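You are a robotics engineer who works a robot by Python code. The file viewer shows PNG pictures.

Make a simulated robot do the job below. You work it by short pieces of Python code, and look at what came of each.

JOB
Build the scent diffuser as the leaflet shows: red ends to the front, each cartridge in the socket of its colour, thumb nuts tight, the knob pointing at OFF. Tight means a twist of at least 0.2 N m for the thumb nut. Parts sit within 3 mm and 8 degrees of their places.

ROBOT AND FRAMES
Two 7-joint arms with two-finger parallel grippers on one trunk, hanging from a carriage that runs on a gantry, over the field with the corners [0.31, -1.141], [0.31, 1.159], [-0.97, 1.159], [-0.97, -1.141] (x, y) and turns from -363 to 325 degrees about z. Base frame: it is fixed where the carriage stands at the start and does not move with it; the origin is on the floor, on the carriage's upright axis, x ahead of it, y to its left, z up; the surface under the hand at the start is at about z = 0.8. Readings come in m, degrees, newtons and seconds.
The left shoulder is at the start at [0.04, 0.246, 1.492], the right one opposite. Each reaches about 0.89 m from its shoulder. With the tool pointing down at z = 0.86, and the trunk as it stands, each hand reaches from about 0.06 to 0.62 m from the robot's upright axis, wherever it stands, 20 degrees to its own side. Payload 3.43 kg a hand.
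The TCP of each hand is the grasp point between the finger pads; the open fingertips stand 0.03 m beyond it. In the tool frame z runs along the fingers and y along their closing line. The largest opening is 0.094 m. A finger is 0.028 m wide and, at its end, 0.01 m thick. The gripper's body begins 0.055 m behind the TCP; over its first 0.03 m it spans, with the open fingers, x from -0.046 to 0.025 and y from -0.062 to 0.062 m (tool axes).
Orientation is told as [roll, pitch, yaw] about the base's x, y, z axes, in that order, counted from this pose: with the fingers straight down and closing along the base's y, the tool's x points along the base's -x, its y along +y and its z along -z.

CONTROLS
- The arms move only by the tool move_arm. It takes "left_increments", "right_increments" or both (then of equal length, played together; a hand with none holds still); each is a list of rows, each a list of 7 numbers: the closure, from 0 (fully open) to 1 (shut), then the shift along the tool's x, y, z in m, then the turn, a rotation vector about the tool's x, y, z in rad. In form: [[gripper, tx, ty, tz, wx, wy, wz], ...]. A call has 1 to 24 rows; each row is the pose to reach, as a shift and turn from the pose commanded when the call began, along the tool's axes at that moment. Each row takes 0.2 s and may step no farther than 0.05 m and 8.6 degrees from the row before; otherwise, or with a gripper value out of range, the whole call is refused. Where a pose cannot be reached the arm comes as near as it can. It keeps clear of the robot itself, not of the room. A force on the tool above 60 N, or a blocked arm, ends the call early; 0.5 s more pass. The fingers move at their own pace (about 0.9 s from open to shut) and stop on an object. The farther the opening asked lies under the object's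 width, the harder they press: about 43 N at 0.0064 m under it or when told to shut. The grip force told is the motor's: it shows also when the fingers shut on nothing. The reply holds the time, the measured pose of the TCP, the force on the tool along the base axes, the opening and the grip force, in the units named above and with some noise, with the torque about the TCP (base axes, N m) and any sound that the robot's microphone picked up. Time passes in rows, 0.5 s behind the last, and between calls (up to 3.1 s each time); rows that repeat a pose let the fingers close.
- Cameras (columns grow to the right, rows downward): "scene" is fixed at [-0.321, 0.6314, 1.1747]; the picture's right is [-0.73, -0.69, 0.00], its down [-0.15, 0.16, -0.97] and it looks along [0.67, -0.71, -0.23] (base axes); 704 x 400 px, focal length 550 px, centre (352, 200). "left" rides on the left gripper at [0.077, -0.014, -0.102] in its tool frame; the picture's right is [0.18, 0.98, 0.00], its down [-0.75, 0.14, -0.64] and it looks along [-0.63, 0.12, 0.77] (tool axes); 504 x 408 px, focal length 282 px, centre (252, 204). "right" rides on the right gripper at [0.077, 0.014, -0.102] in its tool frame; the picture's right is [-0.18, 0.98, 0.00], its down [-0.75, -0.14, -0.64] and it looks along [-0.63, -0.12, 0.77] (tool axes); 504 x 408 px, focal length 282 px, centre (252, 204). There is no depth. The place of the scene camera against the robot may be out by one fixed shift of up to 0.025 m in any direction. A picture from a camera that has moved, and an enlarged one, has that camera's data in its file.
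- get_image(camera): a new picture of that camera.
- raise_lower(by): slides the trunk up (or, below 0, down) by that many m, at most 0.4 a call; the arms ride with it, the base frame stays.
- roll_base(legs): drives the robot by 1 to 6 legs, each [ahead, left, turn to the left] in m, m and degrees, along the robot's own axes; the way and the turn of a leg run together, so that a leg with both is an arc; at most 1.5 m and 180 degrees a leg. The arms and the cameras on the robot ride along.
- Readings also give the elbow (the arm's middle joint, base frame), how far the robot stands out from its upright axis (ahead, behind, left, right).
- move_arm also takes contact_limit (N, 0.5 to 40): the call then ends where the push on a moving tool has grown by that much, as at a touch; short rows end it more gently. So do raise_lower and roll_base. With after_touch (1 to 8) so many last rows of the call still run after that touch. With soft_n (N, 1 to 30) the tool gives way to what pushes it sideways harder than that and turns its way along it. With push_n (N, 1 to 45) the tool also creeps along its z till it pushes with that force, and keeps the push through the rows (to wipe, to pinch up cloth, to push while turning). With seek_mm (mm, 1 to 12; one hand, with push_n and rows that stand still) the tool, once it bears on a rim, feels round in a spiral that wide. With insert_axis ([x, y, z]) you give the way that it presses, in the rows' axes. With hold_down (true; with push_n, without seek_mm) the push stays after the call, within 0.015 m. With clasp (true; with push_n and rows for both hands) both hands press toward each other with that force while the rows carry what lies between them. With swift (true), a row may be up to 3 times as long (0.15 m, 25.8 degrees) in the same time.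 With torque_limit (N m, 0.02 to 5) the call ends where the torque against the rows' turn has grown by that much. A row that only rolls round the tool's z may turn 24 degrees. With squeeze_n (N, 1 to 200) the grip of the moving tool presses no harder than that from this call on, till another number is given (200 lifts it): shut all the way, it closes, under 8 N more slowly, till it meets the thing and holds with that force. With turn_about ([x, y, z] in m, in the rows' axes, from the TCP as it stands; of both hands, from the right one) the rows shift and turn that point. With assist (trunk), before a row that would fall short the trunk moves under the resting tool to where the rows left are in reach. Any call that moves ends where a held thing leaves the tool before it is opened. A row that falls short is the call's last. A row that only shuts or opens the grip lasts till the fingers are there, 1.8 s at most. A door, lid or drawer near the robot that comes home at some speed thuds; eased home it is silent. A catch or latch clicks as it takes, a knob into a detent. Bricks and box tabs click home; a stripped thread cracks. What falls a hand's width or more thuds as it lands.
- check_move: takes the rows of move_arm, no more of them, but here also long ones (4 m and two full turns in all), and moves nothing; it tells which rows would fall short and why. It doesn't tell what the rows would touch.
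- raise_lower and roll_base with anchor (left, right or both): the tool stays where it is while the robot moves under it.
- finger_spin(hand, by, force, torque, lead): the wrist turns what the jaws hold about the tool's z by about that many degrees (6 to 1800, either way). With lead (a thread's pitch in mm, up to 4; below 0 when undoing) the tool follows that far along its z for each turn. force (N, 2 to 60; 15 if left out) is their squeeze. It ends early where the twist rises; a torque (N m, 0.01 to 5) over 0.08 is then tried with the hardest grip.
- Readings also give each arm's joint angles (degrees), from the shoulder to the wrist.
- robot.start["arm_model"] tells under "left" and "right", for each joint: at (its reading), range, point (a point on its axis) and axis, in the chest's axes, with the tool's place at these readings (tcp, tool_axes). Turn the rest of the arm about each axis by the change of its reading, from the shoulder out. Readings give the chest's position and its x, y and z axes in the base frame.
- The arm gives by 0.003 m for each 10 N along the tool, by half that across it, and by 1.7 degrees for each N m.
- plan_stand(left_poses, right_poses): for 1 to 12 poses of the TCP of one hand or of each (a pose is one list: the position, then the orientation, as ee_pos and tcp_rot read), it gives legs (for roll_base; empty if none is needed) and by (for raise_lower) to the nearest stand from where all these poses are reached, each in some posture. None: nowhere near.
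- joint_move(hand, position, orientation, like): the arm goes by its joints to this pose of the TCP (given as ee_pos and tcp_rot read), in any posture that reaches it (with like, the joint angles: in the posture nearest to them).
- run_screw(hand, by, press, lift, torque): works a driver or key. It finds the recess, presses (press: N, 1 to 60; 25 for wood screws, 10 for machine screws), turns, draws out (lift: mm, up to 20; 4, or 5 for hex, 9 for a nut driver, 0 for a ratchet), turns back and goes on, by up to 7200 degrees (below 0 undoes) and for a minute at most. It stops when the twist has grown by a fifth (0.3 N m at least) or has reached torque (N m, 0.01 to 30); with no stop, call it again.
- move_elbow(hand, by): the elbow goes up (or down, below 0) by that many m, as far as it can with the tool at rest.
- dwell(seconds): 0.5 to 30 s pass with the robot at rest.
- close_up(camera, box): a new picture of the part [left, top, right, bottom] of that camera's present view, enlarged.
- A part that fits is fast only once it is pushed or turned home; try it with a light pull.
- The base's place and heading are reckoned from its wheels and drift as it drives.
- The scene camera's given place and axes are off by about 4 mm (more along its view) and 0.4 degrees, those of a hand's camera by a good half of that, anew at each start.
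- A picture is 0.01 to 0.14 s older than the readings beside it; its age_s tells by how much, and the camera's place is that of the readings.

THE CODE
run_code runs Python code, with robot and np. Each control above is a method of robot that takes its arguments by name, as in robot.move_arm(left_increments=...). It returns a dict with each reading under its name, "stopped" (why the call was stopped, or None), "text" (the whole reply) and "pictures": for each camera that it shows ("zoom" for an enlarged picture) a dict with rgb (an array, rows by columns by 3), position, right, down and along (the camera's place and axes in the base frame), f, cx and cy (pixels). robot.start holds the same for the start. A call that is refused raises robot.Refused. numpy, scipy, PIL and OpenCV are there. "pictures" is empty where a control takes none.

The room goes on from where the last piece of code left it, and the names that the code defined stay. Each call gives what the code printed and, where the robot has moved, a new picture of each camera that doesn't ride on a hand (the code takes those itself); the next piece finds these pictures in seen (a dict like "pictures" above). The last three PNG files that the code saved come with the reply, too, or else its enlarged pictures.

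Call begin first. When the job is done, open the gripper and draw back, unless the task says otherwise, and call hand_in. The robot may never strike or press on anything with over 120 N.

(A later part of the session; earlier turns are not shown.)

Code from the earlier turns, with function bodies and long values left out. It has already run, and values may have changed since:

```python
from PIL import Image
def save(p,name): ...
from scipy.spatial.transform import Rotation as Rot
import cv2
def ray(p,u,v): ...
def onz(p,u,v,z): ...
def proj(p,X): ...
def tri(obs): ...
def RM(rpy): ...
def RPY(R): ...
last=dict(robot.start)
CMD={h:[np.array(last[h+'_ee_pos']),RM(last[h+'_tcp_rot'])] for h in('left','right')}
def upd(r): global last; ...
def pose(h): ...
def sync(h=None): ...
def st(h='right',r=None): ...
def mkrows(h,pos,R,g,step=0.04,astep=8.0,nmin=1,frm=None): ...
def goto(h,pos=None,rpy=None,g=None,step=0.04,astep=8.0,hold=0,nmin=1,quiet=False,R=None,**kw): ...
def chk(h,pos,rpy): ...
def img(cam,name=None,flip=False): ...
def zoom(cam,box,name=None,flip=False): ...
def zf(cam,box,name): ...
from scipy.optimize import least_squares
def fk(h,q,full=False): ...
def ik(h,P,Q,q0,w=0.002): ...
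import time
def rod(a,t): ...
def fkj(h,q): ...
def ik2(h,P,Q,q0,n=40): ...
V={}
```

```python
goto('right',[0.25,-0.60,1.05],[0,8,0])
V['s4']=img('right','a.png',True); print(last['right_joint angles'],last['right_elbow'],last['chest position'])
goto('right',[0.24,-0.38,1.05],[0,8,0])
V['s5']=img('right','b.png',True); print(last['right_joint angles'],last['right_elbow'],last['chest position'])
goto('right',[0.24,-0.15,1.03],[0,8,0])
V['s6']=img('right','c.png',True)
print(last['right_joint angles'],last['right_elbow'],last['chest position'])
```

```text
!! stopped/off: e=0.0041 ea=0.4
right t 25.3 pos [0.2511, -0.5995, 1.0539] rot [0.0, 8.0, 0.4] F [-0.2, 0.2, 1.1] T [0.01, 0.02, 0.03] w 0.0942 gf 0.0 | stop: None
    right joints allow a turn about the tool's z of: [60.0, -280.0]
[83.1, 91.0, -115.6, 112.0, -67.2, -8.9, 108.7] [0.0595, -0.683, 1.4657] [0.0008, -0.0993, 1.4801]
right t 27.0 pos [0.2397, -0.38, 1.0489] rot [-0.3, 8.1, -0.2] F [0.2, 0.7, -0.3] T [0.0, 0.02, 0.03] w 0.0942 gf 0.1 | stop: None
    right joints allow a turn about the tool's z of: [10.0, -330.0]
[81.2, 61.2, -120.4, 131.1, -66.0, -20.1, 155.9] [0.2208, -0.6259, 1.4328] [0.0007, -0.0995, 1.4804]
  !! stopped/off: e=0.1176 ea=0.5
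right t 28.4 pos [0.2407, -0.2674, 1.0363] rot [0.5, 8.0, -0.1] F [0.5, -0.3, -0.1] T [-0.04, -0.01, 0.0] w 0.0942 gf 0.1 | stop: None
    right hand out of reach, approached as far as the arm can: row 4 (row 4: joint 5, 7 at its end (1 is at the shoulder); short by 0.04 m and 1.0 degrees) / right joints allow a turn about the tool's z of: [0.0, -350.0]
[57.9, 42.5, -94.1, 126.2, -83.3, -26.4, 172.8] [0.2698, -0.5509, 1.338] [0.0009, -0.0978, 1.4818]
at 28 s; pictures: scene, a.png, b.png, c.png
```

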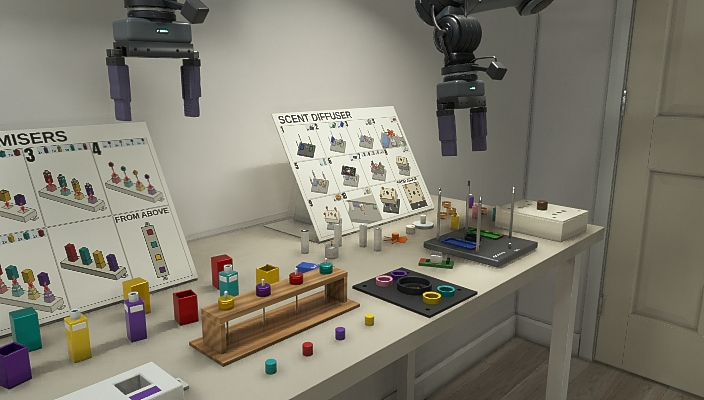

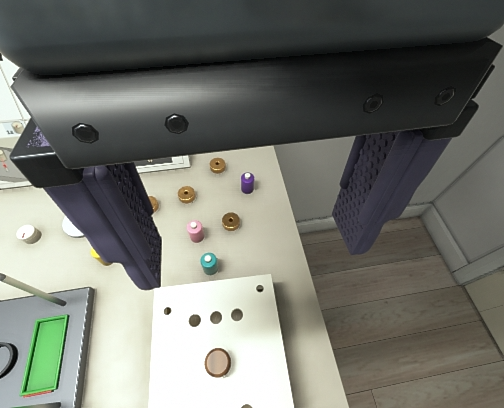

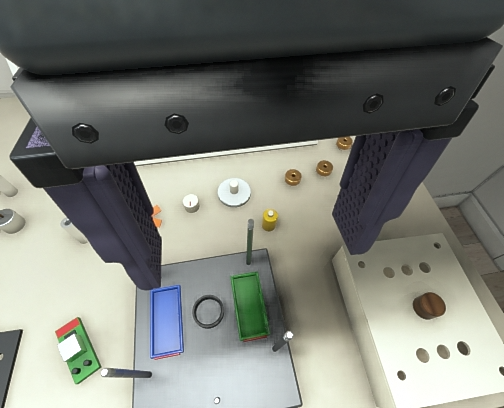

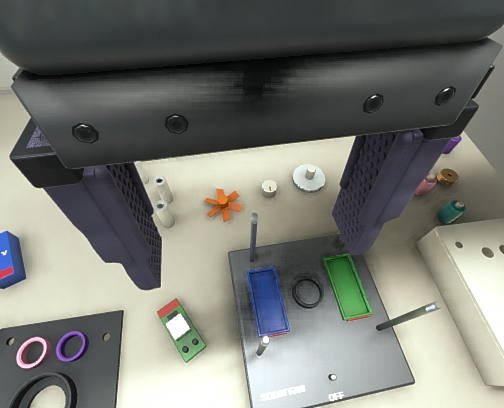

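```python
t=time.time()
L=[robot.get_image(camera='right') for i in range(6)]
print(time.time()-t, L[0].keys())
for r in L:
    p=r['pictures']['right']; print(p['position'],p['along'],p['right'],p.get('age_s'))
print(repr(L[0]['pictures']['right']['position']),L[0]['pictures']['right']['position'].tolist())
for i in range(4):
    r=upd(robot.dwell(seconds=0.5)); print(r['right_ee_pos'],r['right_tcp_rot'],r['right_joint angles'],r['chest position'])
    p=img('right'); print('   ',p['position'],p['along'],p['right'])
r=upd(robot.raise_lower(by=0.06)); sync(); st(); print(last['chest position'],last['trunk travel left (down, up)'])
```

```text
3.1512036323547363 dict_keys(['stopped', 'text', 'taken', 'pictures'])
[ 0.1774 -0.2522  1.1469] [ 0.5178 -0.1111 -0.8483] [ 0.1832  0.9829 -0.0169] 0.035
[ 0.1774 -0.2522  1.1469] [ 0.5178 -0.1111 -0.8483] [ 0.1832  0.9829 -0.0169] 0.035
[ 0.1774 -0.2522  1.1469] [ 0.5178 -0.1111 -0.8483] [ 0.1832  0.9829 -0.0169] 0.035
[ 0.1774 -0.2522  1.1469] [ 0.5178 -0.1111 -0.8483] [ 0.1832  0.9829 -0.0169] 0.035
[ 0.1774 -0.2522  1.1469] [ 0.5178 -0.1111 -0.8483] [ 0.1832  0.9829 -0.0169] 0.035
[ 0.1774 -0.2522  1.1469] [ 0.5178 -0.1111 -0.8483] [ 0.1832  0.9829 -0.0169] 0.035
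array([ 0.1774, -0.2522,  1.1469]) [0.1774, -0.2522, 1.1469]
[0.2407, -0.2675, 1.0364] [0.5, 7.9, -0.1] [57.9, 42.5, -94.2, 126.2, -83.3, -26.4, 172.7] [0.0009, -0.0978, 1.4818]
    [ 0.1773 -0.2523  1.1469] [ 0.5182 -0.1106 -0.8481] [ 0.1827  0.983  -0.0166]
[0.2408, -0.2675, 1.0364] [0.5, 7.9, -0.1] [57.9, 42.5, -94.2, 126.2, -83.3, -26.4, 172.7] [0.0009, -0.0978, 1.4818]
    [ 0.1774 -0.2524  1.147 ] [ 0.5183 -0.1106 -0.848 ] [ 0.1828  0.983  -0.0166]
[0.2408, -0.2675, 1.0364] [0.5, 7.9, -0.1] [57.9, 42.5, -94.2, 126.2, -83.3, -26.4, 172.7] [0.0009, -0.0978, 1.4818]
    [ 0.1774 -0.2524  1.1469] [ 0.5182 -0.1107 -0.848 ] [ 0.1828  0.983  -0.0166]
[0.2408, -0.2675, 1.0364] [0.5, 7.9, -0.1] [57.9, 42.5, -94.2, 126.2, -83.3, -26.4, 172.7] [0.0009, -0.0978, 1.4818]
    [ 0.1774 -0.2523  1.1469] [ 0.5182 -0.1106 -0.8481] [ 0.1828  0.983  -0.0166]
right t 31.8 pos [0.2397, -0.266, 1.0952] rot [0.5, 8.0, 0.0] F [1.0, -0.1, 0.2] T [-0.04, 0.0, 0.0] w 0.0942 gf 0.0 | stop: None
    the left forearm leant on something, up to 16 N
[-0.0017, -0.0983, 1.5392] [-0.774, 0.007]
at 32 s; pictures: scene
```

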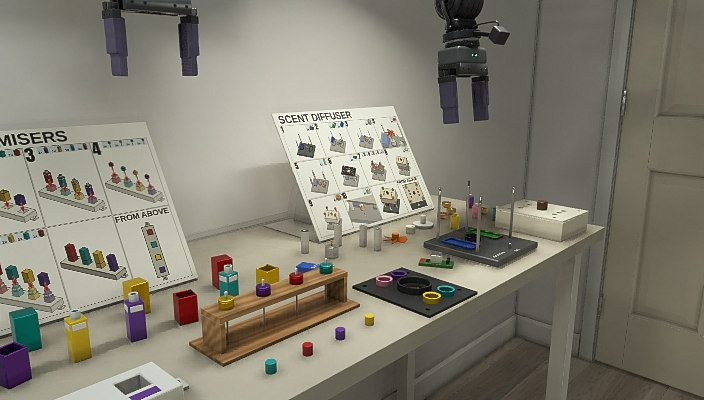

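```python
print(last['text'])
r=upd(robot.raise_lower(by=-0.06)); sync(); print(last['text'])
```

```text
time_s: 31.8
left_ee_pos: [0.428, 0.2463, 1.1794]
left_tcp_rot: [0.0, 0.0, 0.0]
left_force: [0.4, -0.3, 0.1]
left_wrist_torque: [0.01, 0.03, 0.0]
left_gripper_width: 0.094
left_gripper_force: 0.0
left_joint angles: [76.9, 62.4, -90.1, 107.2, -80.5, -9.2, 134.0]
left_elbow: [0.2198, 0.4341, 1.4945]
right_ee_pos: [0.2397, -0.266, 1.0952]
right_tcp_rot: [0.5, 8.0, 0.0]
right_force: [1.0, -0.1, 0.2]
right_wrist_torque: [-0.04, 0.0, 0.0]
right_gripper_width: 0.0942
right_gripper_force: 0.0
right_joint angles: [57.8, 42.5, -93.6, 126.4, -83.9, -26.1, 173.0]
right_elbow: [0.2699, -0.5503, 1.3921]
the left forearm leant on something, up to 16 N
trunk travel left (down, up): [-0.774, 0.007]
robot x, y, heading: [-0.0007, -0.0981, 0.0]
stands out: [0.496, 0.094, 0.603, 0.52]
chest position: [-0.0017, -0.0983, 1.5392]
chest axes: [[1.0, 0.0004, -0.001], [-0.0004, 1.0, 0.0001], [0.001, -0.0001, 1.0]]
time_s: 33.5
left_ee_pos: [0.4158, 0.2471, 1.1635]
left_tcp_rot: [0.0, 0.0, 0.0]
left_force: [-0.7, -0.6, 0.0]
left_wrist_torque: [0.0, -0.03, -0.03]
left_gripper_width: 0.094
left_gripper_force: 0.0
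left_joint angles: [75.8, 63.7, -90.1, 109.4, -79.8, -10.2, 134.9]
left_elbow: [0.2115, 0.4369, 1.4831]
right_ee_pos: [0.2426, -0.2663, 1.079]
right_tcp_rot: [0.5, 7.9, -0.1]
right_force: [-0.1, 0.2, 1.2]
right_wrist_torque: [-0.01, 0.0, -0.03]
right_gripper_width: 0.0942
right_gripper_force: 0.1
right_joint angles: [57.3, 42.5, -94.1, 125.5, -82.9, -26.9, 172.0]
right_elbow: [0.2673, -0.5524, 1.3779]
the left forearm leant on something, up to 43 N
trunk travel left (down, up): [-0.762, 0.019]
robot x, y, heading: [-0.0003, -0.0982, 0.0]
stands out: [0.486, 0.094, 0.607, 0.52]
chest position: [0.0006, -0.0982, 1.5287]
chest axes: [[1.0, -0.0003, 0.0001], [0.0003, 1.0, 0.0], [-0.0001, 0.0, 1.0]]
hardest press of base, trunk or arm so far: 33 N
stops so far: 1
stopped: the arm was blocked (no touch is felt); the commanded pose is now the measured one
the left hand was carried 0.011 m aside
at 34 s; hardest press of base, trunk or arm so far: 33 N; pictures: scene
```

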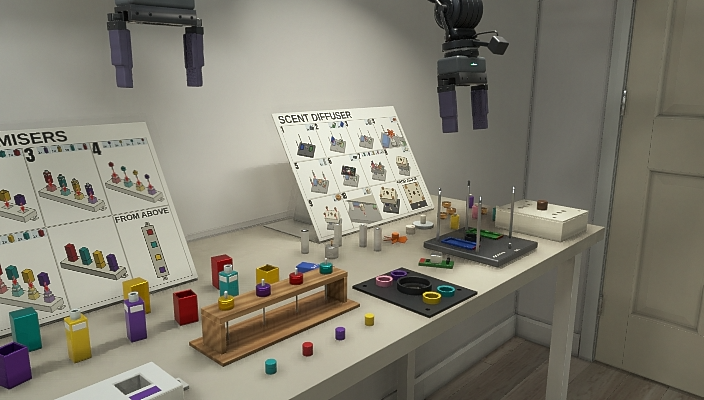

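```python
sync()
P,Q,pts=fk('left',last['left_joint angles'],True); print(pts+last['chest position'])
r=goto('left',CMD['left'][0]+[-0.02,0,0.0],step=0.005); print(r['text'])
```

```text
[[0.0406 0.075  1.5287]
 [0.0406 0.148  1.5287]
 [0.0843 0.2391 1.5177]
 [0.2133 0.4378 1.4849]
 [0.4265 0.2571 1.4305]
 [0.4169 0.2473 1.3536]
 [0.417  0.2472 1.2986]]
left t 34.6 pos [0.3968, 0.2471, 1.1633] rot [0.0, 0.0, 0.0] F [0.0, -0.5, 0.2] T [-0.01, -0.03, -0.01] w 0.094 gf 0.0 | stop: None
    left joints allow a turn about the tool's z of: [310.0, -30.0] / hardest press of base, trunk or arm so far: 33 N / stops so far: 1
time_s: 34.6
left_ee_pos: [0.3968, 0.2471, 1.1633]
left_tcp_rot: [0.0, 0.0, 0.0]
left_force: [0.0, -0.5, 0.2]
left_wrist_torque: [-0.01, -0.03, -0.01]
left_gripper_width: 0.094
left_gripper_force: 0.0
left_joint angles: [81.5, 66.1, -97.7, 114.3, -77.2, -9.5, 137.4]
left_elbow: [0.203, 0.445, 1.4958]
right_ee_pos: [0.2425, -0.2662, 1.0792]
right_tcp_rot: [0.5, 7.9, -0.1]
right_force: [0.7, 0.7, -0.3]
right_wrist_torque: [-0.02, 0.04, 0.01]
right_gripper_width: 0.0942
right_gripper_force: 0.0
right_joint angles: [57.6, 42.5, -94.0, 126.0, -83.3, -26.5, 172.5]
right_elbow: [0.2713, -0.5529, 1.3781]
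left joints allow a turn about the tool's z of: [310.0, -30.0]
trunk travel left (down, up): [-0.762, 0.019]
robot x, y, heading: [-0.0005, -0.0981, 0.0]
stands out: [0.465, 0.094, 0.617, 0.52]
chest position: [-0.0007, -0.0992, 1.5257]
chest axes: [[1.0, 0.0, -0.0002], [0.0, 1.0, 0.0], [0.0002, 0.0, 1.0]]
hardest press of base, trunk or arm so far: 33 N
stops so far: 1
at 35 s; hardest press of base, trunk or arm so far: 33 N; pictures: scene
```

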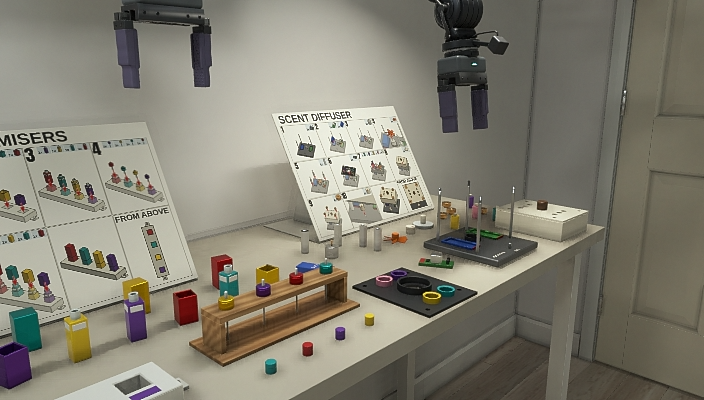

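```python
r=goto('left',[0.33,0.28,1.15],step=0.015)
print(last['left_joint angles'],last['left_elbow'],last['stands out'])
chk('left',[0.33,0.28,1.10],[0,-95,0])
```

```text
left t 36.1 pos [0.3316, 0.2787, 1.1492] rot [0.0, 0.0, 0.0] F [-0.6, -0.5, 0.4] T [-0.01, -0.01, 0.03] w 0.094 gf 0.0 | stop: None
    left joints allow a turn about the tool's z of: [300.0, -30.0] / hardest press of base, trunk or arm so far: 33 N / stops so far: 1
[76.8, 77.3, -99.1, 122.7, -72.7, -14.1, 133.5] [0.1418, 0.4703, 1.5051] [0.405, 0.094, 0.642, 0.52]
every row is in reach
at 36 s; hardest press of base, trunk or arm so far: 33 N; pictures: scene
```

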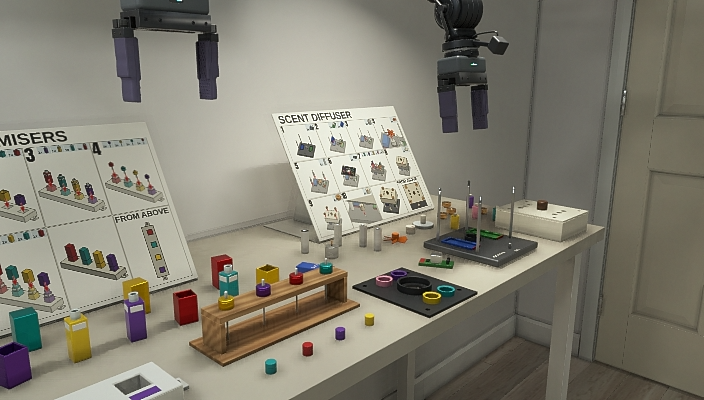

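```python
r=goto('left',[0.35,0.26,1.10],[0,-95,0],astep=6)
print(last['left_joint angles'],last['left_elbow'],last['stands out'])
V['up1']=img('left','a.png',True)
```

```text
left t 39.8 pos [0.349, 0.2592, 1.0995] rot [179.2, -84.8, -179.3] F [0.2, 0.5, -0.4] T [0.04, -0.04, -0.03] w 0.094 gf 0.0 | stop: None
    left joints allow a turn about the tool's z of: [220.0, -120.0] / hardest press of base, trunk or arm so far: 33 N / stops so far: 1
[-3.5, 55.8, -77.4, 96.0, 83.9, 4.4, 50.1] [0.0379, 0.4122, 1.3123] [0.381, 0.094, 0.585, 0.52]
at 40 s; hardest press of base, trunk or arm so far: 33 N; pictures: scene, a.png
```

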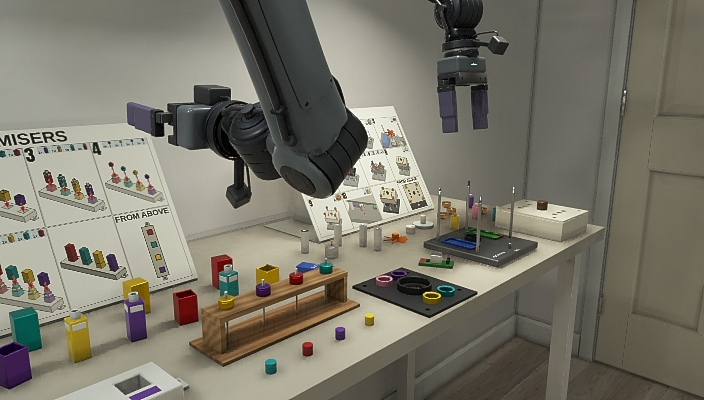

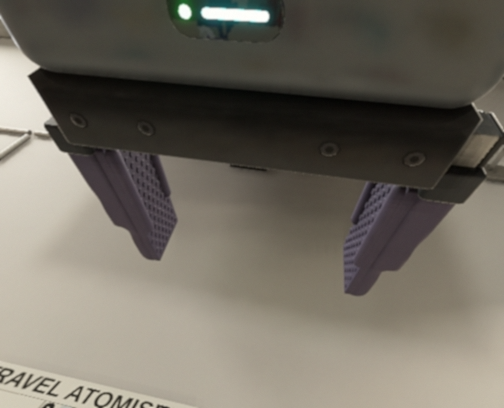

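```python
chk('left',[0.34,0.26,1.19],[0,-125,0])
r=goto('left',[0.34,0.26,1.19],[0,-125,0],astep=6)
print(last['left_joint angles'],last['left_elbow'],last['stands out'])
V['up2']=img('left','a.png',True)
```

```text
every row is in reach
left t 41.3 pos [0.339, 0.2601, 1.1899] rot [179.9, -54.8, 180.0] F [0.0, 0.2, 0.0] T [-0.02, -0.01, 0.01] w 0.094 gf 0.1 | stop: None
    left joints allow a turn about the tool's z of: [220.0, -180.0] / hardest press of base, trunk or arm so far: 33 N / stops so far: 1
[-20.0, 41.6, -42.9, 93.2, 84.1, 37.7, 53.3] [-0.0276, 0.3565, 1.2687] [0.373, 0.106, 0.54, 0.52]
at 41 s; hardest press of base, trunk or arm so far: 33 N; pictures: scene, a.png
```

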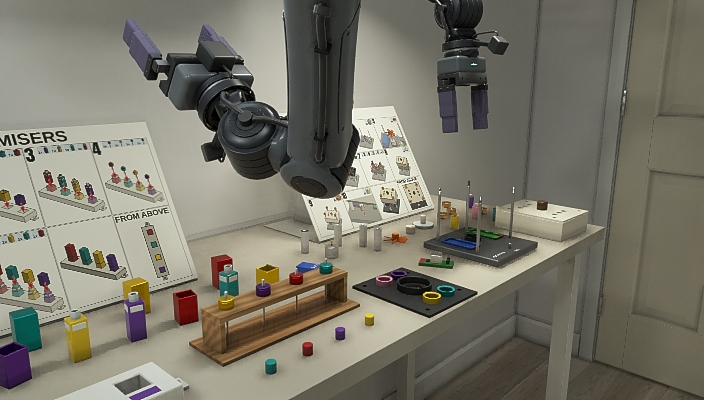

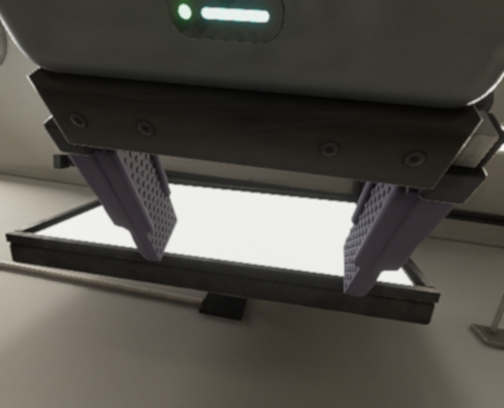

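```python
r=goto('left',[0.28,0.12,1.19],[0,-125,0],astep=6)
V['up3']=img('left','a.png',True)
r=goto('left',[0.28,0.12,1.19],[0,-125,-35],astep=6)
V['up4']=img('left','b.png',True)
print(last['left_joint angles'],last['left_elbow'],last['stands out'])
```

```text
left t 42.5 pos [0.2826, 0.1204, 1.1888] rot [-179.8, -54.8, 179.9] F [0.9, 0.4, 0.5] T [0.04, 0.02, -0.02] w 0.094 gf 0.0 | stop: None
    left joints allow a turn about the tool's z of: [200.0, -180.0] / hardest press of base, trunk or arm so far: 33 N / stops so far: 1
left t 44.1 pos [0.2803, 0.119, 1.1903] rot [-179.8, -55.1, 145.0] F [0.6, 0.8, 0.3] T [-0.01, 0.0, 0.05] w 0.094 gf 0.1 | stop: None
    left joints allow a turn about the tool's z of: [220.0, -190.0] / hardest press of base, trunk or arm so far: 33 N / stops so far: 1
[-27.2, 44.3, -43.0, 103.9, 53.4, 59.8, 42.7] [-0.0591, 0.3691, 1.2885] [0.372, 0.133, 0.552, 0.52]
at 44 s; hardest press of base, trunk or arm so far: 33 N; pictures: scene, a.png, b.png
```

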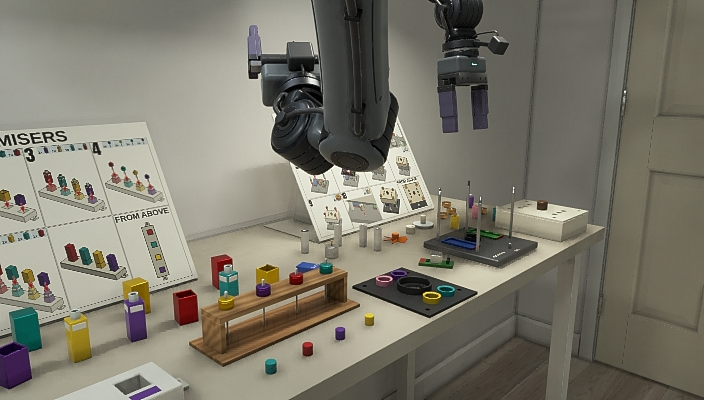

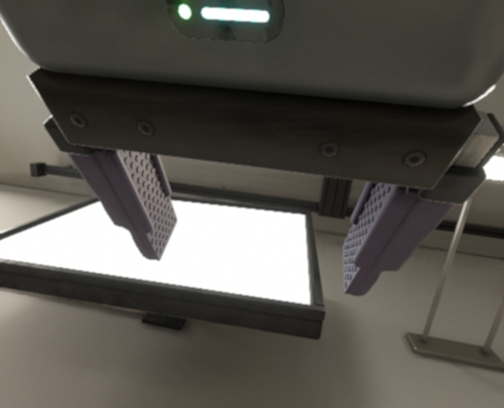

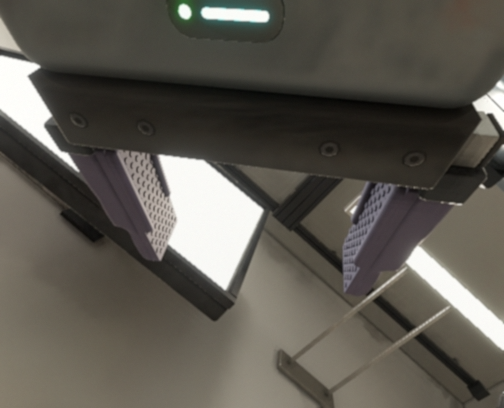

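```python
def F(k,u,v): return (V[k],503-u,407-v)
print('panel back right',tri([F('up2',438,296),F('up3',325,312),F('up4',234,300)]))
print('panel front right',tri([F('up3',304,214),F('up4',266,209)]))
print('plate left',tri([F('up2',472,326),F('up3',405,335),F('up4',279,350)]))
print('rod end',tri([F('up3',468,203),F('up4',407,268)]))
X=tri([F('up2',438,296),F('up3',325,312),F('up4',234,300)])[0]
print(onz(V['up2'],503-8,407-235,X[2]))
```

```text
panel back right (array([0.4933, 0.0257, 1.4408]), [array([0.8, 2.1]), array([0.1, 1.6]), array([ 1.4, -3.1])])
panel front right (array([0.4054, 0.065 , 1.6388]), [array([0.2, 2. ]), array([ 0.9, -1.8])])
plate left (array([ 0.7025, -0.2352,  1.7184]), [array([-0. ,  0.1]), array([-0.4,  1.2]), array([ 1. , -0.8])])
rod end (array([0.2534, 0.0674, 1.1496]), [array([38.6, 22.6]), array([-15.5, -34.1])])
[0.5192 0.6876 1.4408]
at 44 s; hardest press of base, trunk or arm so far: 33 N; pictures: none, as the robot has not moved
```

```python
r=goto('left',[0.30,0.28,1.12],[0,-80,0],astep=6)
r=goto('left',[0.27,0.36,1.06],[0,-15,0],astep=6)
print(last['left_joint angles'],last['left_elbow'],last['stands out'],last['chest position'])
```

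```text
left t 46.5 pos [0.3022, 0.2804, 1.1192] rot [0.5, -80.2, -0.6] F [0.2, 0.2, 0.5] T [0.03, -0.01, 0.01] w 0.094 gf 0.0 | stop: None
    left joints allow a turn about the tool's z of: [210.0, -140.0] / hardest press of base, trunk or arm so far: 33 N / stops so far: 1
left t 49.2 pos [0.2711, 0.3592, 1.0607] rot [0.0, -14.9, 0.1] F [0.5, -0.2, 0.1] T [-0.01, 0.02, -0.02] w 0.094 gf 0.0 | stop: None
    left joints allow a turn about the tool's z of: [300.0, -60.0] / hardest press of base, trunk or arm so far: 33 N / stops so far: 1
[-48.6, 108.7, -18.0, 120.6, -7.9, -22.2, 111.0] [0.1327, 0.4712, 1.5736] [0.373, 0.094, 0.648, 0.52] [-0.0004, -0.0991, 1.5339]
at 49 s; hardest press of base, trunk or arm so far: 33 N; pictures: scene
```

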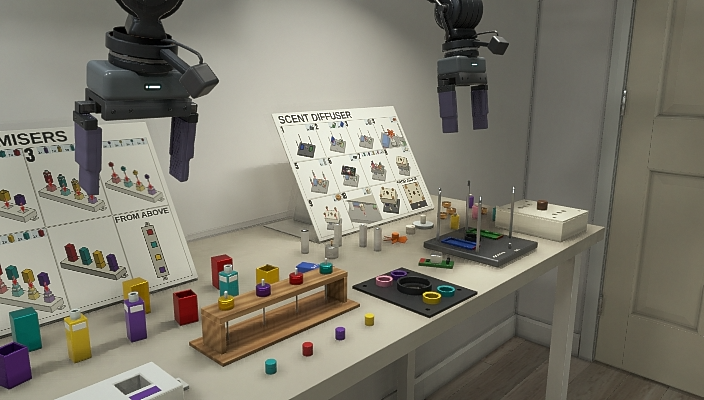

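```python
SKIP=('left_','right_','time_s','trunk travel','robot x','stands out','chest','hardest press of base, trunk or arm so far: 33 N','stops so far','right joints allow','left joints allow')
def upd(r):
    global last
    last=r
    ex=[l for l in r['text'].split('\n') if l and not l.startswith(SKIP)]
    if ex: print('   >>',' / '.join(ex))
    return r
def st(h='right',r=None):
    r=r or last
    print(h[0],'t',r['time_s'],'pos',r[h+'_ee_pos'],'rot',r[h+'_tcp_rot'],'F',r[h+'_force'],'T',r[h+'_wrist_torque'],'w',r[h+'_gripper_width'],'gf',r[h+'_gripper_force'],'q',np.round(r[h+'_joint angles']).astype(int).tolist(),'cz',r['chest position'][2])
r=goto('left',[0.27,0.38,1.13],[0,-15,0],astep=6)
def jplan(h,pos,rpy,seed=(0,30,-10,95,-40,-65,50)):
    ch=np.array(last['chest position'])
    q1,e,m=ik2(h,np.array(pos)-ch,RM(rpy),seed)
    print('q',q1.round(),'err',round(e,4),'margin',round(m))
    q0=np.array(last[h+'_joint angles'])
    for s in np.linspace(0,1,7):
        P,Q,pts=fk(h,q0+(q1-q0)*s,True); print('  ',(P+ch).round(3),RPY(Q).round(),(pts[3]+ch).round(2))
    return q1
def jmove(h,pos,rpy,q):
    r=upd(robot.joint_move(hand=h,position=[float(x) for x in pos],orientation=[float(x) for x in rpy],like=[float(x) for x in q])); sync(); st(h)
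sync('right')
q=jplan('right',[0.36,-0.36,1.06],[0,-10,0])
```

```text
l t 50.2 pos [0.2692, 0.3806, 1.1301] rot [0.0, -14.9, 0.1] F [-0.6, -0.1, 0.0] T [-0.01, -0.01, -0.02] w 0.094 gf 0.0 q [-31, 123, -37, 128, -2, -15, 117] cz 1.528
q [-18.  -2.   3. 121.   1. -93.  -4.] err 0.0 margin 21
   [ 0.242 -0.267  1.078] [0. 8. 0.] [ 0.27 -0.55  1.38]
   [ 0.283 -0.121  1.113] [ 21. -10.  15.] [ 0.25 -0.51  1.32]
   [ 0.345 -0.038  1.182] [ 30. -32.  15.] [ 0.22 -0.48  1.27]
   [ 0.423 -0.042  1.233] [ 29. -46.   7.] [ 0.17 -0.44  1.23]
   [ 0.479 -0.125  1.224] [ 18. -46.   3.] [ 0.11 -0.41  1.2 ]
   [ 0.466 -0.247  1.153] [  4. -33.   2.] [ 0.04 -0.37  1.19]
   [ 0.36 -0.36  1.06] [ -0. -10.  -0.] [-0.03 -0.34  1.2 ]
at 50 s; hardest press of base, trunk or arm so far: 33 N; pictures: scene
```

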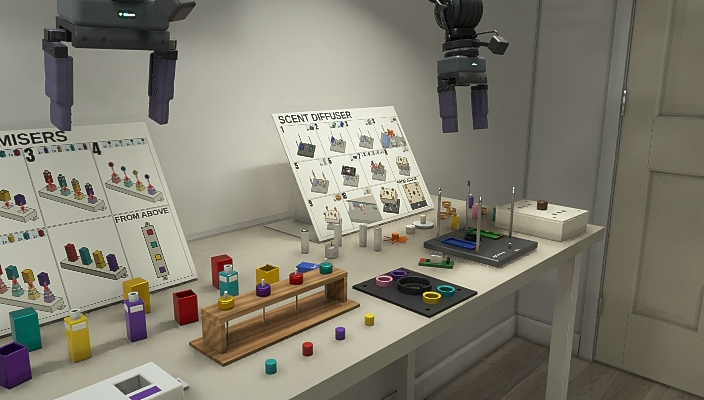

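```python
goto('right',[0.42,-0.42,1.02],[0,-15,0])
q=jplan('right',[0.42,-0.42,1.02],[0,-15,0])
```

```text
r t 52.1 pos [0.4197, -0.4216, 1.0167] rot [0.1, -14.7, 0.1] F [-0.1, -0.3, 1.2] T [0.01, 0.01, 0.01] w 0.0942 gf 0.1 q [59, 60, -99, 103, -43, -31, 121] cz 1.5292
q [ -5.   1.  21. 103. -53. -80.  33.] err 0.0 margin 24
   [ 0.42  -0.422  1.018] [  0. -15.   0.] [ 0.2  -0.62  1.43]
   [ 0.48  -0.311  1.055] [  1. -25.  13.] [ 0.22 -0.59  1.38]
   [ 0.521 -0.235  1.105] [  1. -34.  19.] [ 0.22 -0.54  1.32]
   [ 0.55  -0.215  1.144] [  1. -39.  19.] [ 0.2  -0.5   1.27]
   [ 0.559 -0.254  1.148] [  1. -38.  14.] [ 0.16 -0.45  1.23]
   [ 0.524 -0.334  1.102] [  0. -30.   7.] [ 0.1  -0.41  1.2 ]
   [ 0.42 -0.42  1.02] [ -0. -15.  -0.] [ 0.04 -0.36  1.19]
at 52 s; hardest press of base, trunk or arm so far: 33 N; pictures: scene
```

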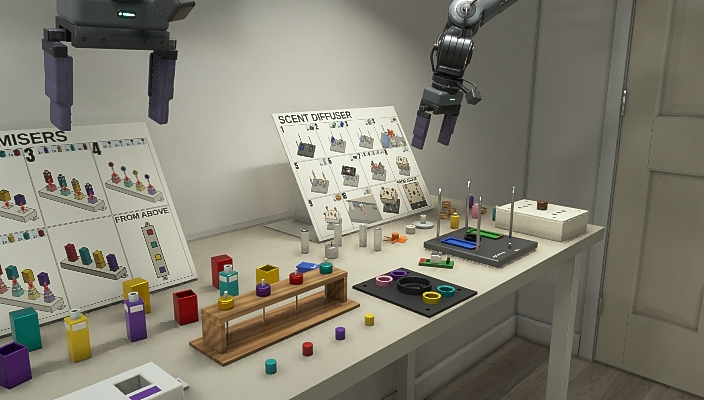

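```python
r=upd(robot.move_elbow(hand='right',by=-0.22)); st(); print(last['right_elbow'])
```

```text
r t 55.1 pos [0.4192, -0.4216, 1.0167] rot [0.1, -14.7, 0.1] F [0.2, 0.7, 0.4] T [-0.01, -0.02, 0.01] w 0.0942 gf 0.1 q [-3, 18, 8, 99, -72, -69, 68] cz 1.5298
[0.059, -0.4541, 1.2094]
at 55 s; hardest press of base, trunk or arm so far: 33 N; pictures: scene
```

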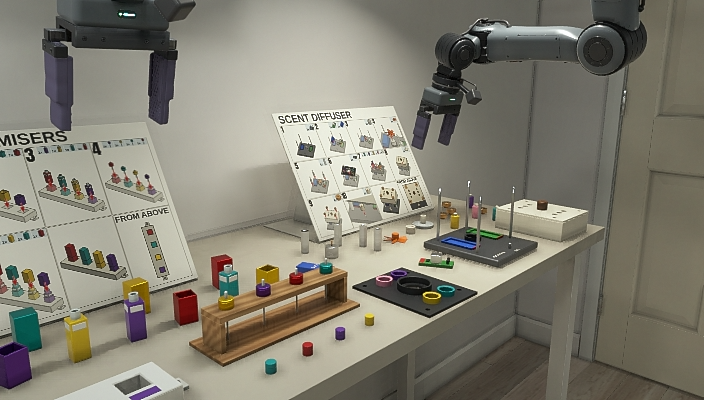

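```python
def camT(p,P,R):
    return R.T@(np.array(p['position'])-P), R.T@np.array([p['right'],p['down'],p['along']]).T
p=img('right'); c,Rc=camT(p,*pose('right')); print(c,Rc.T)
_goto=goto
def goto(h,pos=None,rpy=None,g=None,keep=False,R=None,**kw):
    if pos is None: pos=CMD[h][0].copy()
    if R is None: R=CMD[h][1].copy() if rpy is None else RM(rpy)
    if not keep: sync(h)
    return _goto(h,pos,None,g,R=R,**kw)
C0=c.copy(); RC0=Rc.copy()
def lookpos(T,rpy,dist,uv=(252,90)):
    R=RM(rpy); d=RC0@np.array([(uv[0]-252)/282,(uv[1]-204)/282,1]); d/=np.linalg.norm(d)
    return np.array(T)-R@(C0+d*dist)
for rp in ([0,-20,0],[0,-20,30],[0,-15,60],[0,-20,-30],[0,-15,-60],[0,-35,0],[15,-20,0],[-15,-20,0]):
    print(rp,lookpos([0.57,-0.42,0.85],rp,0.30,(252,110)))
```

```text
[ 0.0764  0.014  -0.1021] [[-0.1821  0.9833 -0.0009]
 [-0.7523 -0.1399 -0.6437]
 [-0.6331 -0.1165  0.7652]]
[0, -20, 0] [ 0.479  -0.4141  1.005 ]
[0, -20, 30] [ 0.4883 -0.4603  1.005 ]
[0, -15, 60] [ 0.5263 -0.4838  1.0123]
[0, -20, -30] [ 0.4942 -0.3694  1.005 ]
[0, -15, -60] [ 0.5366 -0.3503  1.0123]
[0, -35, 0] [ 0.442  -0.4141  0.9762]
[15, -20, 0] [ 0.4806 -0.46    1.0008]
[-15, -20, 0] [ 0.4816 -0.3685  0.9979]
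at 55 s; hardest press of base, trunk or arm so far: 33 N; pictures: none, as the robot has not moved
```

```python
CAL=[]
for rp in ([0,-20,0],[0,-20,30],[0,-15,60],[15,-20,20],[0,-35,0],[-15,-20,-10],[0,-20,-30],[0,-15,-60],[10,-10,-30],[0,-8,0]):
    P=lookpos([0.55,-0.42,0.85],rp,0.31,(252,100))
    goto('right',P,rp)
    upd(robot.dwell(seconds=0.5))
    p=img('right'); CAL.append((p,pose('right')))
M=np.vstack([np.hstack([CAL[i*5+j][0]['rgb'][::-1,::-1] for j in range(5)]) for i in range(2)])
Image.fromarray(M).resize((1890,612)).save('a.png')
```

```text
r t 55.9 pos [0.4599, -0.4159, 1.0215] rot [-0.3, -20.1, 0.2] F [-0.3, 0.1, -0.7] T [0.03, 0.05, 0.02] w 0.0942 gf 0.1 q [-1, 22, 1, 98, -57, -65, 61] cz 1.5298
r t 57.7 pos [0.469, -0.4599, 1.0209] rot [-0.1, -20.0, 29.6] F [0.7, 0.3, 0.4] T [-0.01, 0.01, 0.01] w 0.0942 gf 0.0 q [5, 31, 2, 87, -71, -47, 42] cz 1.5298
r t 60.0 pos [0.509, -0.4815, 1.0262] rot [0.1, -15.1, 60.4] F [0.2, -0.4, -0.8] T [-0.03, 0.0, 0.03] w 0.0942 gf 0.0 q [27, 39, -18, 65, -78, -34, 19] cz 1.5277
r t 62.0 pos [0.4832, -0.494, 1.0147] rot [15.3, -20.2, 19.5] F [-0.4, 0.7, -0.4] T [0.0, 0.05, -0.04] w 0.0942 gf 0.1 q [16, 42, -11, 70, -72, -22, 51] cz 1.5282
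r t 63.9 pos [0.4191, -0.4145, 0.9897] rot [-0.1, -35.2, 0.1] F [0.4, -0.5, 0.2] T [-0.02, 0.03, -0.02] w 0.0942 gf 0.0 q [-17, 35, -14, 105, -12, -45, 46] cz 1.5282
r t 65.7 pos [0.473, -0.3505, 1.0103] rot [-15.2, -19.8, -10.1] F [0.5, -0.2, -0.4] T [0.0, 0.02, 0.0] w 0.0942 gf 0.0 q [8, 24, -32, 96, -1, -85, 47] cz 1.5282
r t 67.3 pos [0.4742, -0.3721, 1.0185] rot [0.1, -20.0, -29.7] F [0.2, -0.3, 0.6] T [0.03, 0.01, 0.0] w 0.0942 gf 0.1 q [-1, 14, -12, 99, -1, -80, 46] cz 1.5282
r t 69.1 pos [0.5153, -0.3534, 1.0274] rot [0.0, -15.1, -60.0] F [-0.7, 0.6, -0.5] T [0.04, -0.02, 0.0] w 0.0942 gf 0.1 q [13, 12, -20, 86, 14, -91, 64] cz 1.5282
r t 71.0 pos [0.4872, -0.4151, 1.0282] rot [10.0, -10.0, -29.9] F [-0.2, 0.3, 1.0] T [-0.04, 0.02, 0.01] w 0.0942 gf 0.0 q [5, -6, 20, 95, -14, -86, 22] cz 1.5282
r t 72.7 pos [0.4942, -0.414, 1.0349] rot [-0.1, -8.2, 0.2] F [-0.8, 0.4, -0.6] T [-0.01, -0.02, -0.01] w 0.0942 gf 0.0 q [8, 0, 16, 91, -24, -91, 9] cz 1.5282
at 73 s; hardest press of base, trunk or arm so far: 33 N; pictures: scene, a.png
```

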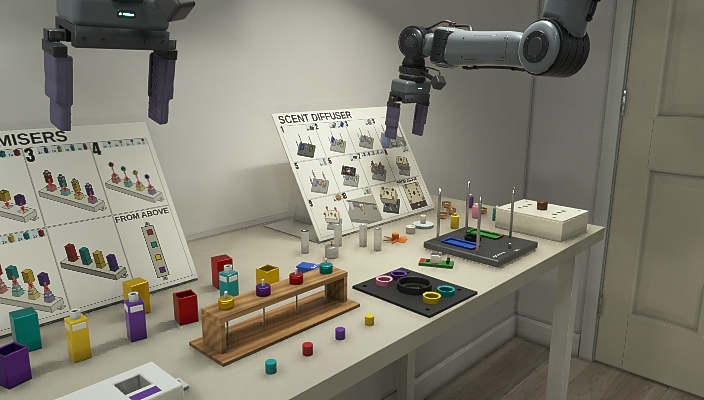

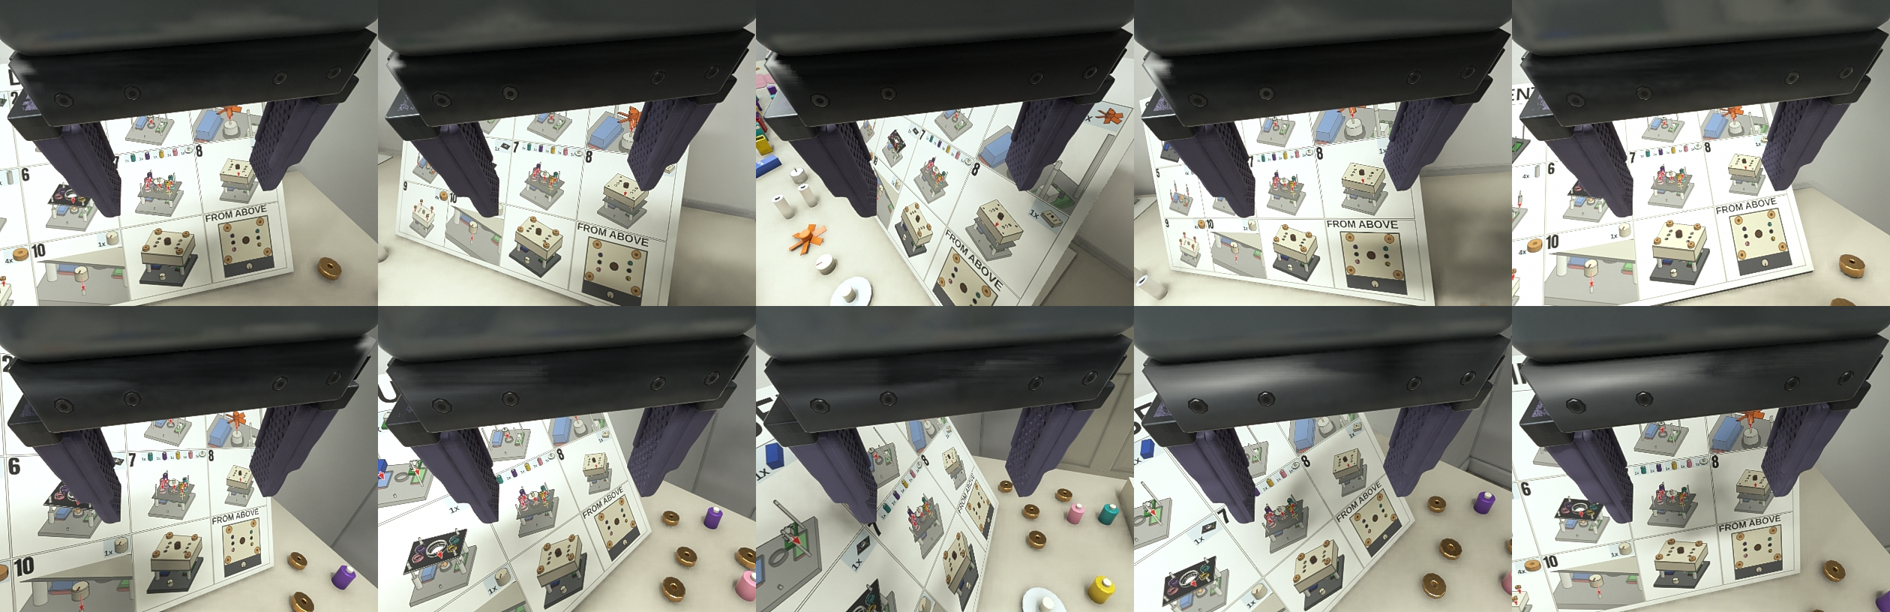

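```python
mask=np.full((408,504),255,np.uint8)
poly=np.array([[0,0],[504,0],[504,135],[440,150],[415,215],[365,262],[340,258],[326,210],[345,145],[145,170],[168,240],[166,295],[135,296],[95,262],[45,195],[0,180]])
cv2.fillPoly(mask,[poly],0); GMASK=mask[::-1,::-1].copy()
def gray(p): return cv2.cvtColor(np.asarray(p['rgb']),cv2.COLOR_RGB2GRAY)
sift=cv2.SIFT_create()
KD=[sift.detectAndCompute(gray(p),GMASK) for p,_ in CAL]
bf=cv2.BFMatcher(); Xs=[]
for j in(1,4,5,6,9):
    for m,n in bf.knnMatch(KD[0][1],KD[j][1],k=2):
        if m.distance<0.7*n.distance:
            X,e=tri([(CAL[0][0],*KD[0][0][m.queryIdx].pt),(CAL[j][0],*KD[j][0][m.trainIdx].pt)])
            if np.abs(e).max()<3 and X[2]>0.815 and .5<X[0]<.75: Xs.append(X)
Xs=np.array(Xs); 
for it in range(4):
    A=np.c_[Xs[:,1:],np.ones(len(Xs))]; k=np.linalg.lstsq(A,Xs[:,0],rcond=None)[0]; r=A@k-Xs[:,0]; Xs=Xs[np.abs(r)<2.0*r.std()]
print(len(Xs),k,r.std())
def PL(k,y,z): return np.stack([k[0]*y+k[1]*z+k[2],y,z],-1)
def projN(p,X):
    d=X-np.array(p['position']); a=d@p['along']
    return np.stack([p['cx']+p['f']*(d@p['right'])/a,p['cy']+p['f']*(d@p['down'])/a],-1)
res=0.0005
yy,zz=np.meshgrid(np.arange(-0.25,-0.62,-res),np.arange(1.0,0.80,-res*0.88))
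G=PL(k,yy,zz); RECT=[]
for p,_ in CAL:
    uv=projN(p,G).astype(np.float32)
    RECT.append((cv2.remap(gray(p),uv[...,0],uv[...,1],cv2.INTER_CUBIC),cv2.erode(cv2.remap(GMASK,uv[...,0],uv[...,1],cv2.INTER_NEAREST),np.ones((31,31),np.uint8),borderValue=0)))
M=np.vstack([np.hstack([RECT[i*2+j][0] for j in range(2)]) for i in range(2)]); Image.fromarray(M).save('a.png')
```

```text
535 [0.0012 0.5727 0.0332] 0.0026840637639795506
at 73 s; hardest press of base, trunk or arm so far: 33 N; pictures: a.png
```

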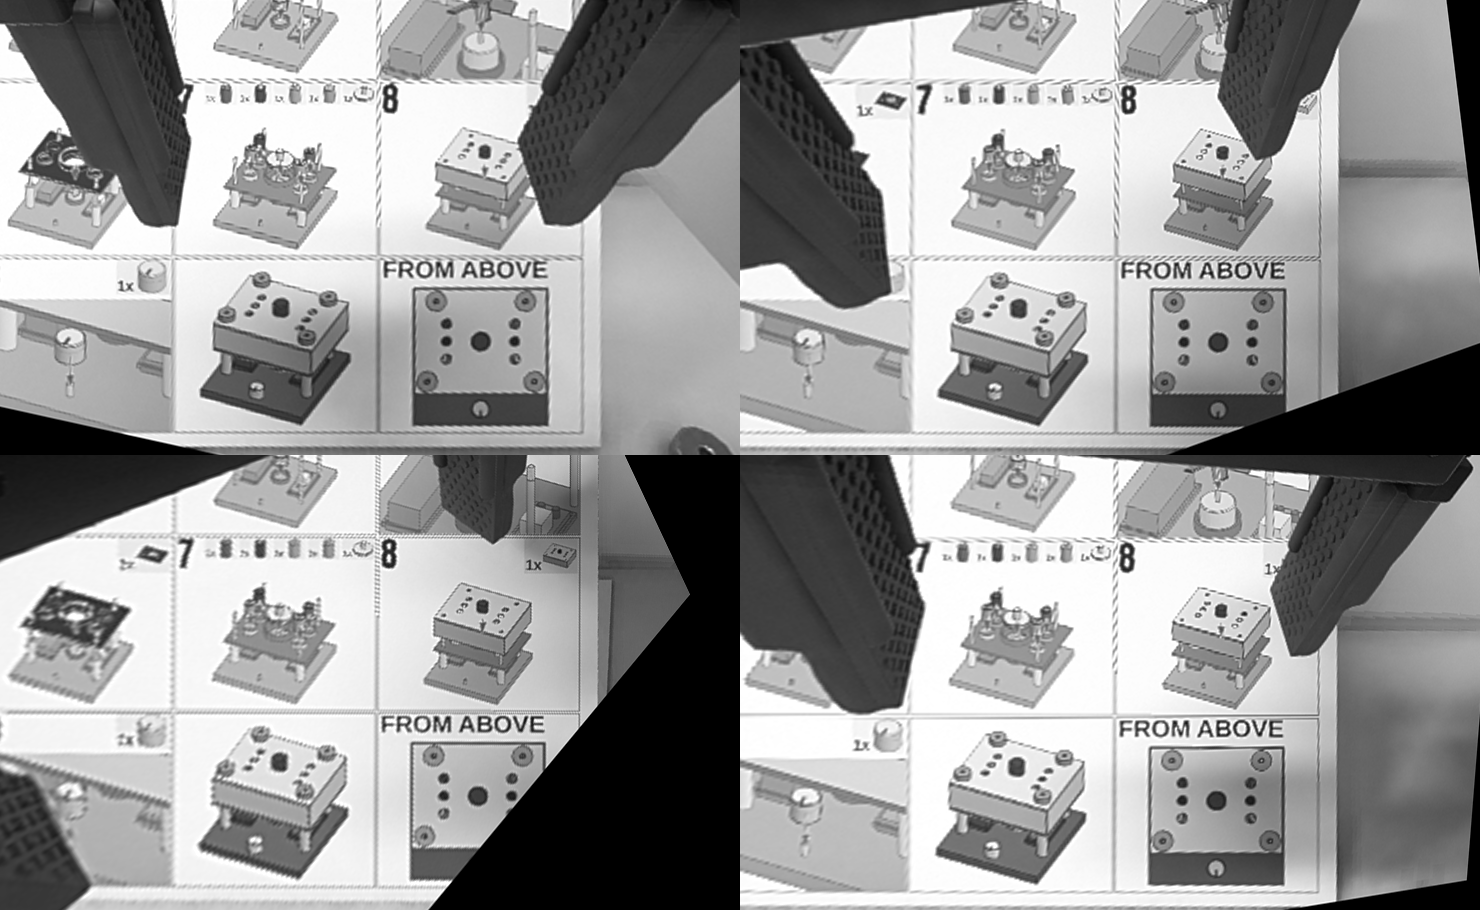

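```python
def nrm(g):
    g=g.astype(np.float32); return cv2.GaussianBlur(g,(0,0),1.5)-cv2.GaussianBlur(g,(0,0),8)
RN=[nrm(g) for g,_ in RECT]
ref=4
m0=RECT[ref][1].copy(); m0[:,590:]=0; m0[430:]=0
cs=cv2.goodFeaturesToTrack(cv2.GaussianBlur(RECT[ref][0],(0,0),1.5),150,0.05,16,mask=m0).reshape(-1,2).astype(int)
def sub(c,i,j):
    dx=0.5*(c[i,j-1]-c[i,j+1])/(c[i,j-1]-2*c[i,j]+c[i,j+1]); dy=0.5*(c[i-1,j]-c[i+1,j])/(c[i-1,j]-2*c[i,j]+c[i+1,j]); return j+dx,i+dy
OBS=[];W=14;SR=14;P0=[]
for (x,y) in cs:
    if x<W+SR or y<W+SR or y>=RN[0].shape[0]-W-SR-1 or x>=RN[0].shape[1]-W-SR-1: continue
    T=RN[ref][y-W:y+W+1,x-W:x+W+1]; o=[]
    for j in range(len(CAL)):
        if RECT[j][1][y,x]==0: continue
        c=cv2.matchTemplate(RN[j][y-W-SR:y+W+SR+1,x-W-SR:x+W+SR+1],T,cv2.TM_CCOEFF_NORMED)
        i,jj=np.unravel_index(c.argmax(),c.shape)
        if c.max()<0.88 or i in(0,2*SR) or jj in(0,2*SR): continue
        a,b=sub(c,i,jj); X=PL(k,np.array(-0.25-(x+a-SR)*res),np.array(1.0-(y+b-SR)*res*0.88))
        o.append((j,len(P0),*projN(CAL[j][0],X)))
    if len(o)>=4: OBS+=o; P0.append([-0.25-x*res,1.0-y*res*0.88])
OBS=np.array(OBS);P0=np.array(P0); print(len(P0),np.bincount(OBS[:,0].astype(int)))
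vj=OBS[:,0].astype(int);pi=OBS[:,1].astype(int)
def camR(p):
    M=np.array([p['right'],p['down'],p['along']]).T; U,s,Vt=np.linalg.svd(M); return U@Vt
CP=np.array([p['position'] for p,_ in CAL]);CR=np.array([camR(p) for p,_ in CAL])
def resid(x,free):
    dt=x[:3];dR=Rot.from_rotvec(x[3:6]).as_matrix();kk=x[6:9];f=282*(1+x[9]*free);k1=x[10]*free
    yz=x[11:].reshape(-1,2);X=PL(kk,yz[:,0],yz[:,1])[pi]
    c=CP+CR@dt;R=CR@dR
    d=np.einsum('nij,ni->nj',R[vj],X-c[vj]);n=d[:,:2]/d[:,2:]
    n=n*(1+k1*(n**2).sum(1,keepdims=True))
    return np.r_[(n*f+[251.5,203.5]-OBS[:,2:]).ravel(),x[9:11]*0.1]
x0=np.r_[np.zeros(6),k,0,0,P0.ravel()]
for free in(0,1):
    s=least_squares(resid,x0,args=(free,),loss='soft_l1',f_scale=0.4,x_scale='jac')
    r=resid(s.x,free)[:-2].reshape(-1,2)
    print('dt mm',s.x[:3]*1e3,'dR deg',np.degrees(s.x[3:6]),'plane',s.x[6:9],'f,k1',s.x[9:11],'rms',r.std())
    print(np.array([r[vj==j].mean(0) for j in range(10)]).T.round(2))
    if not free: SOL=s.x.copy()
```

```text
129 [123 109 111 123 129 122 115 105 102 118]
dt mm [   4.2024   67.0369 -186.0163] dR deg [-0.008  -0.6668  0.7251] plane [0.0152 0.5752 0.0153] f,k1 [ 0. -0.] rms 0.6139311595609532
[[ 0.37 -0.05  0.37 -0.75  0.21 -0.18 -0.71  0.79  0.38 -0.47]
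 [-0.04  0.8   0.08  1.01 -0.04 -0.97 -0.24  1.21 -0.53 -0.23]]
dt mm [   4.1859   66.7545 -184.7869] dR deg [-0.0479 -0.6641  0.7213] plane [0.0151 0.5752 0.0152] f,k1 [-0.0031 -0.0012] rms 0.6139074544660095
[[ 0.37 -0.05  0.37 -0.75  0.21 -0.18 -0.71  0.77  0.38 -0.47]
 [-0.04  0.8   0.08  1.01 -0.03 -0.97 -0.24  1.21 -0.54 -0.23]]
at 73 s; hardest press of base, trunk or arm so far: 33 N; pictures: none, as the robot has not moved
```

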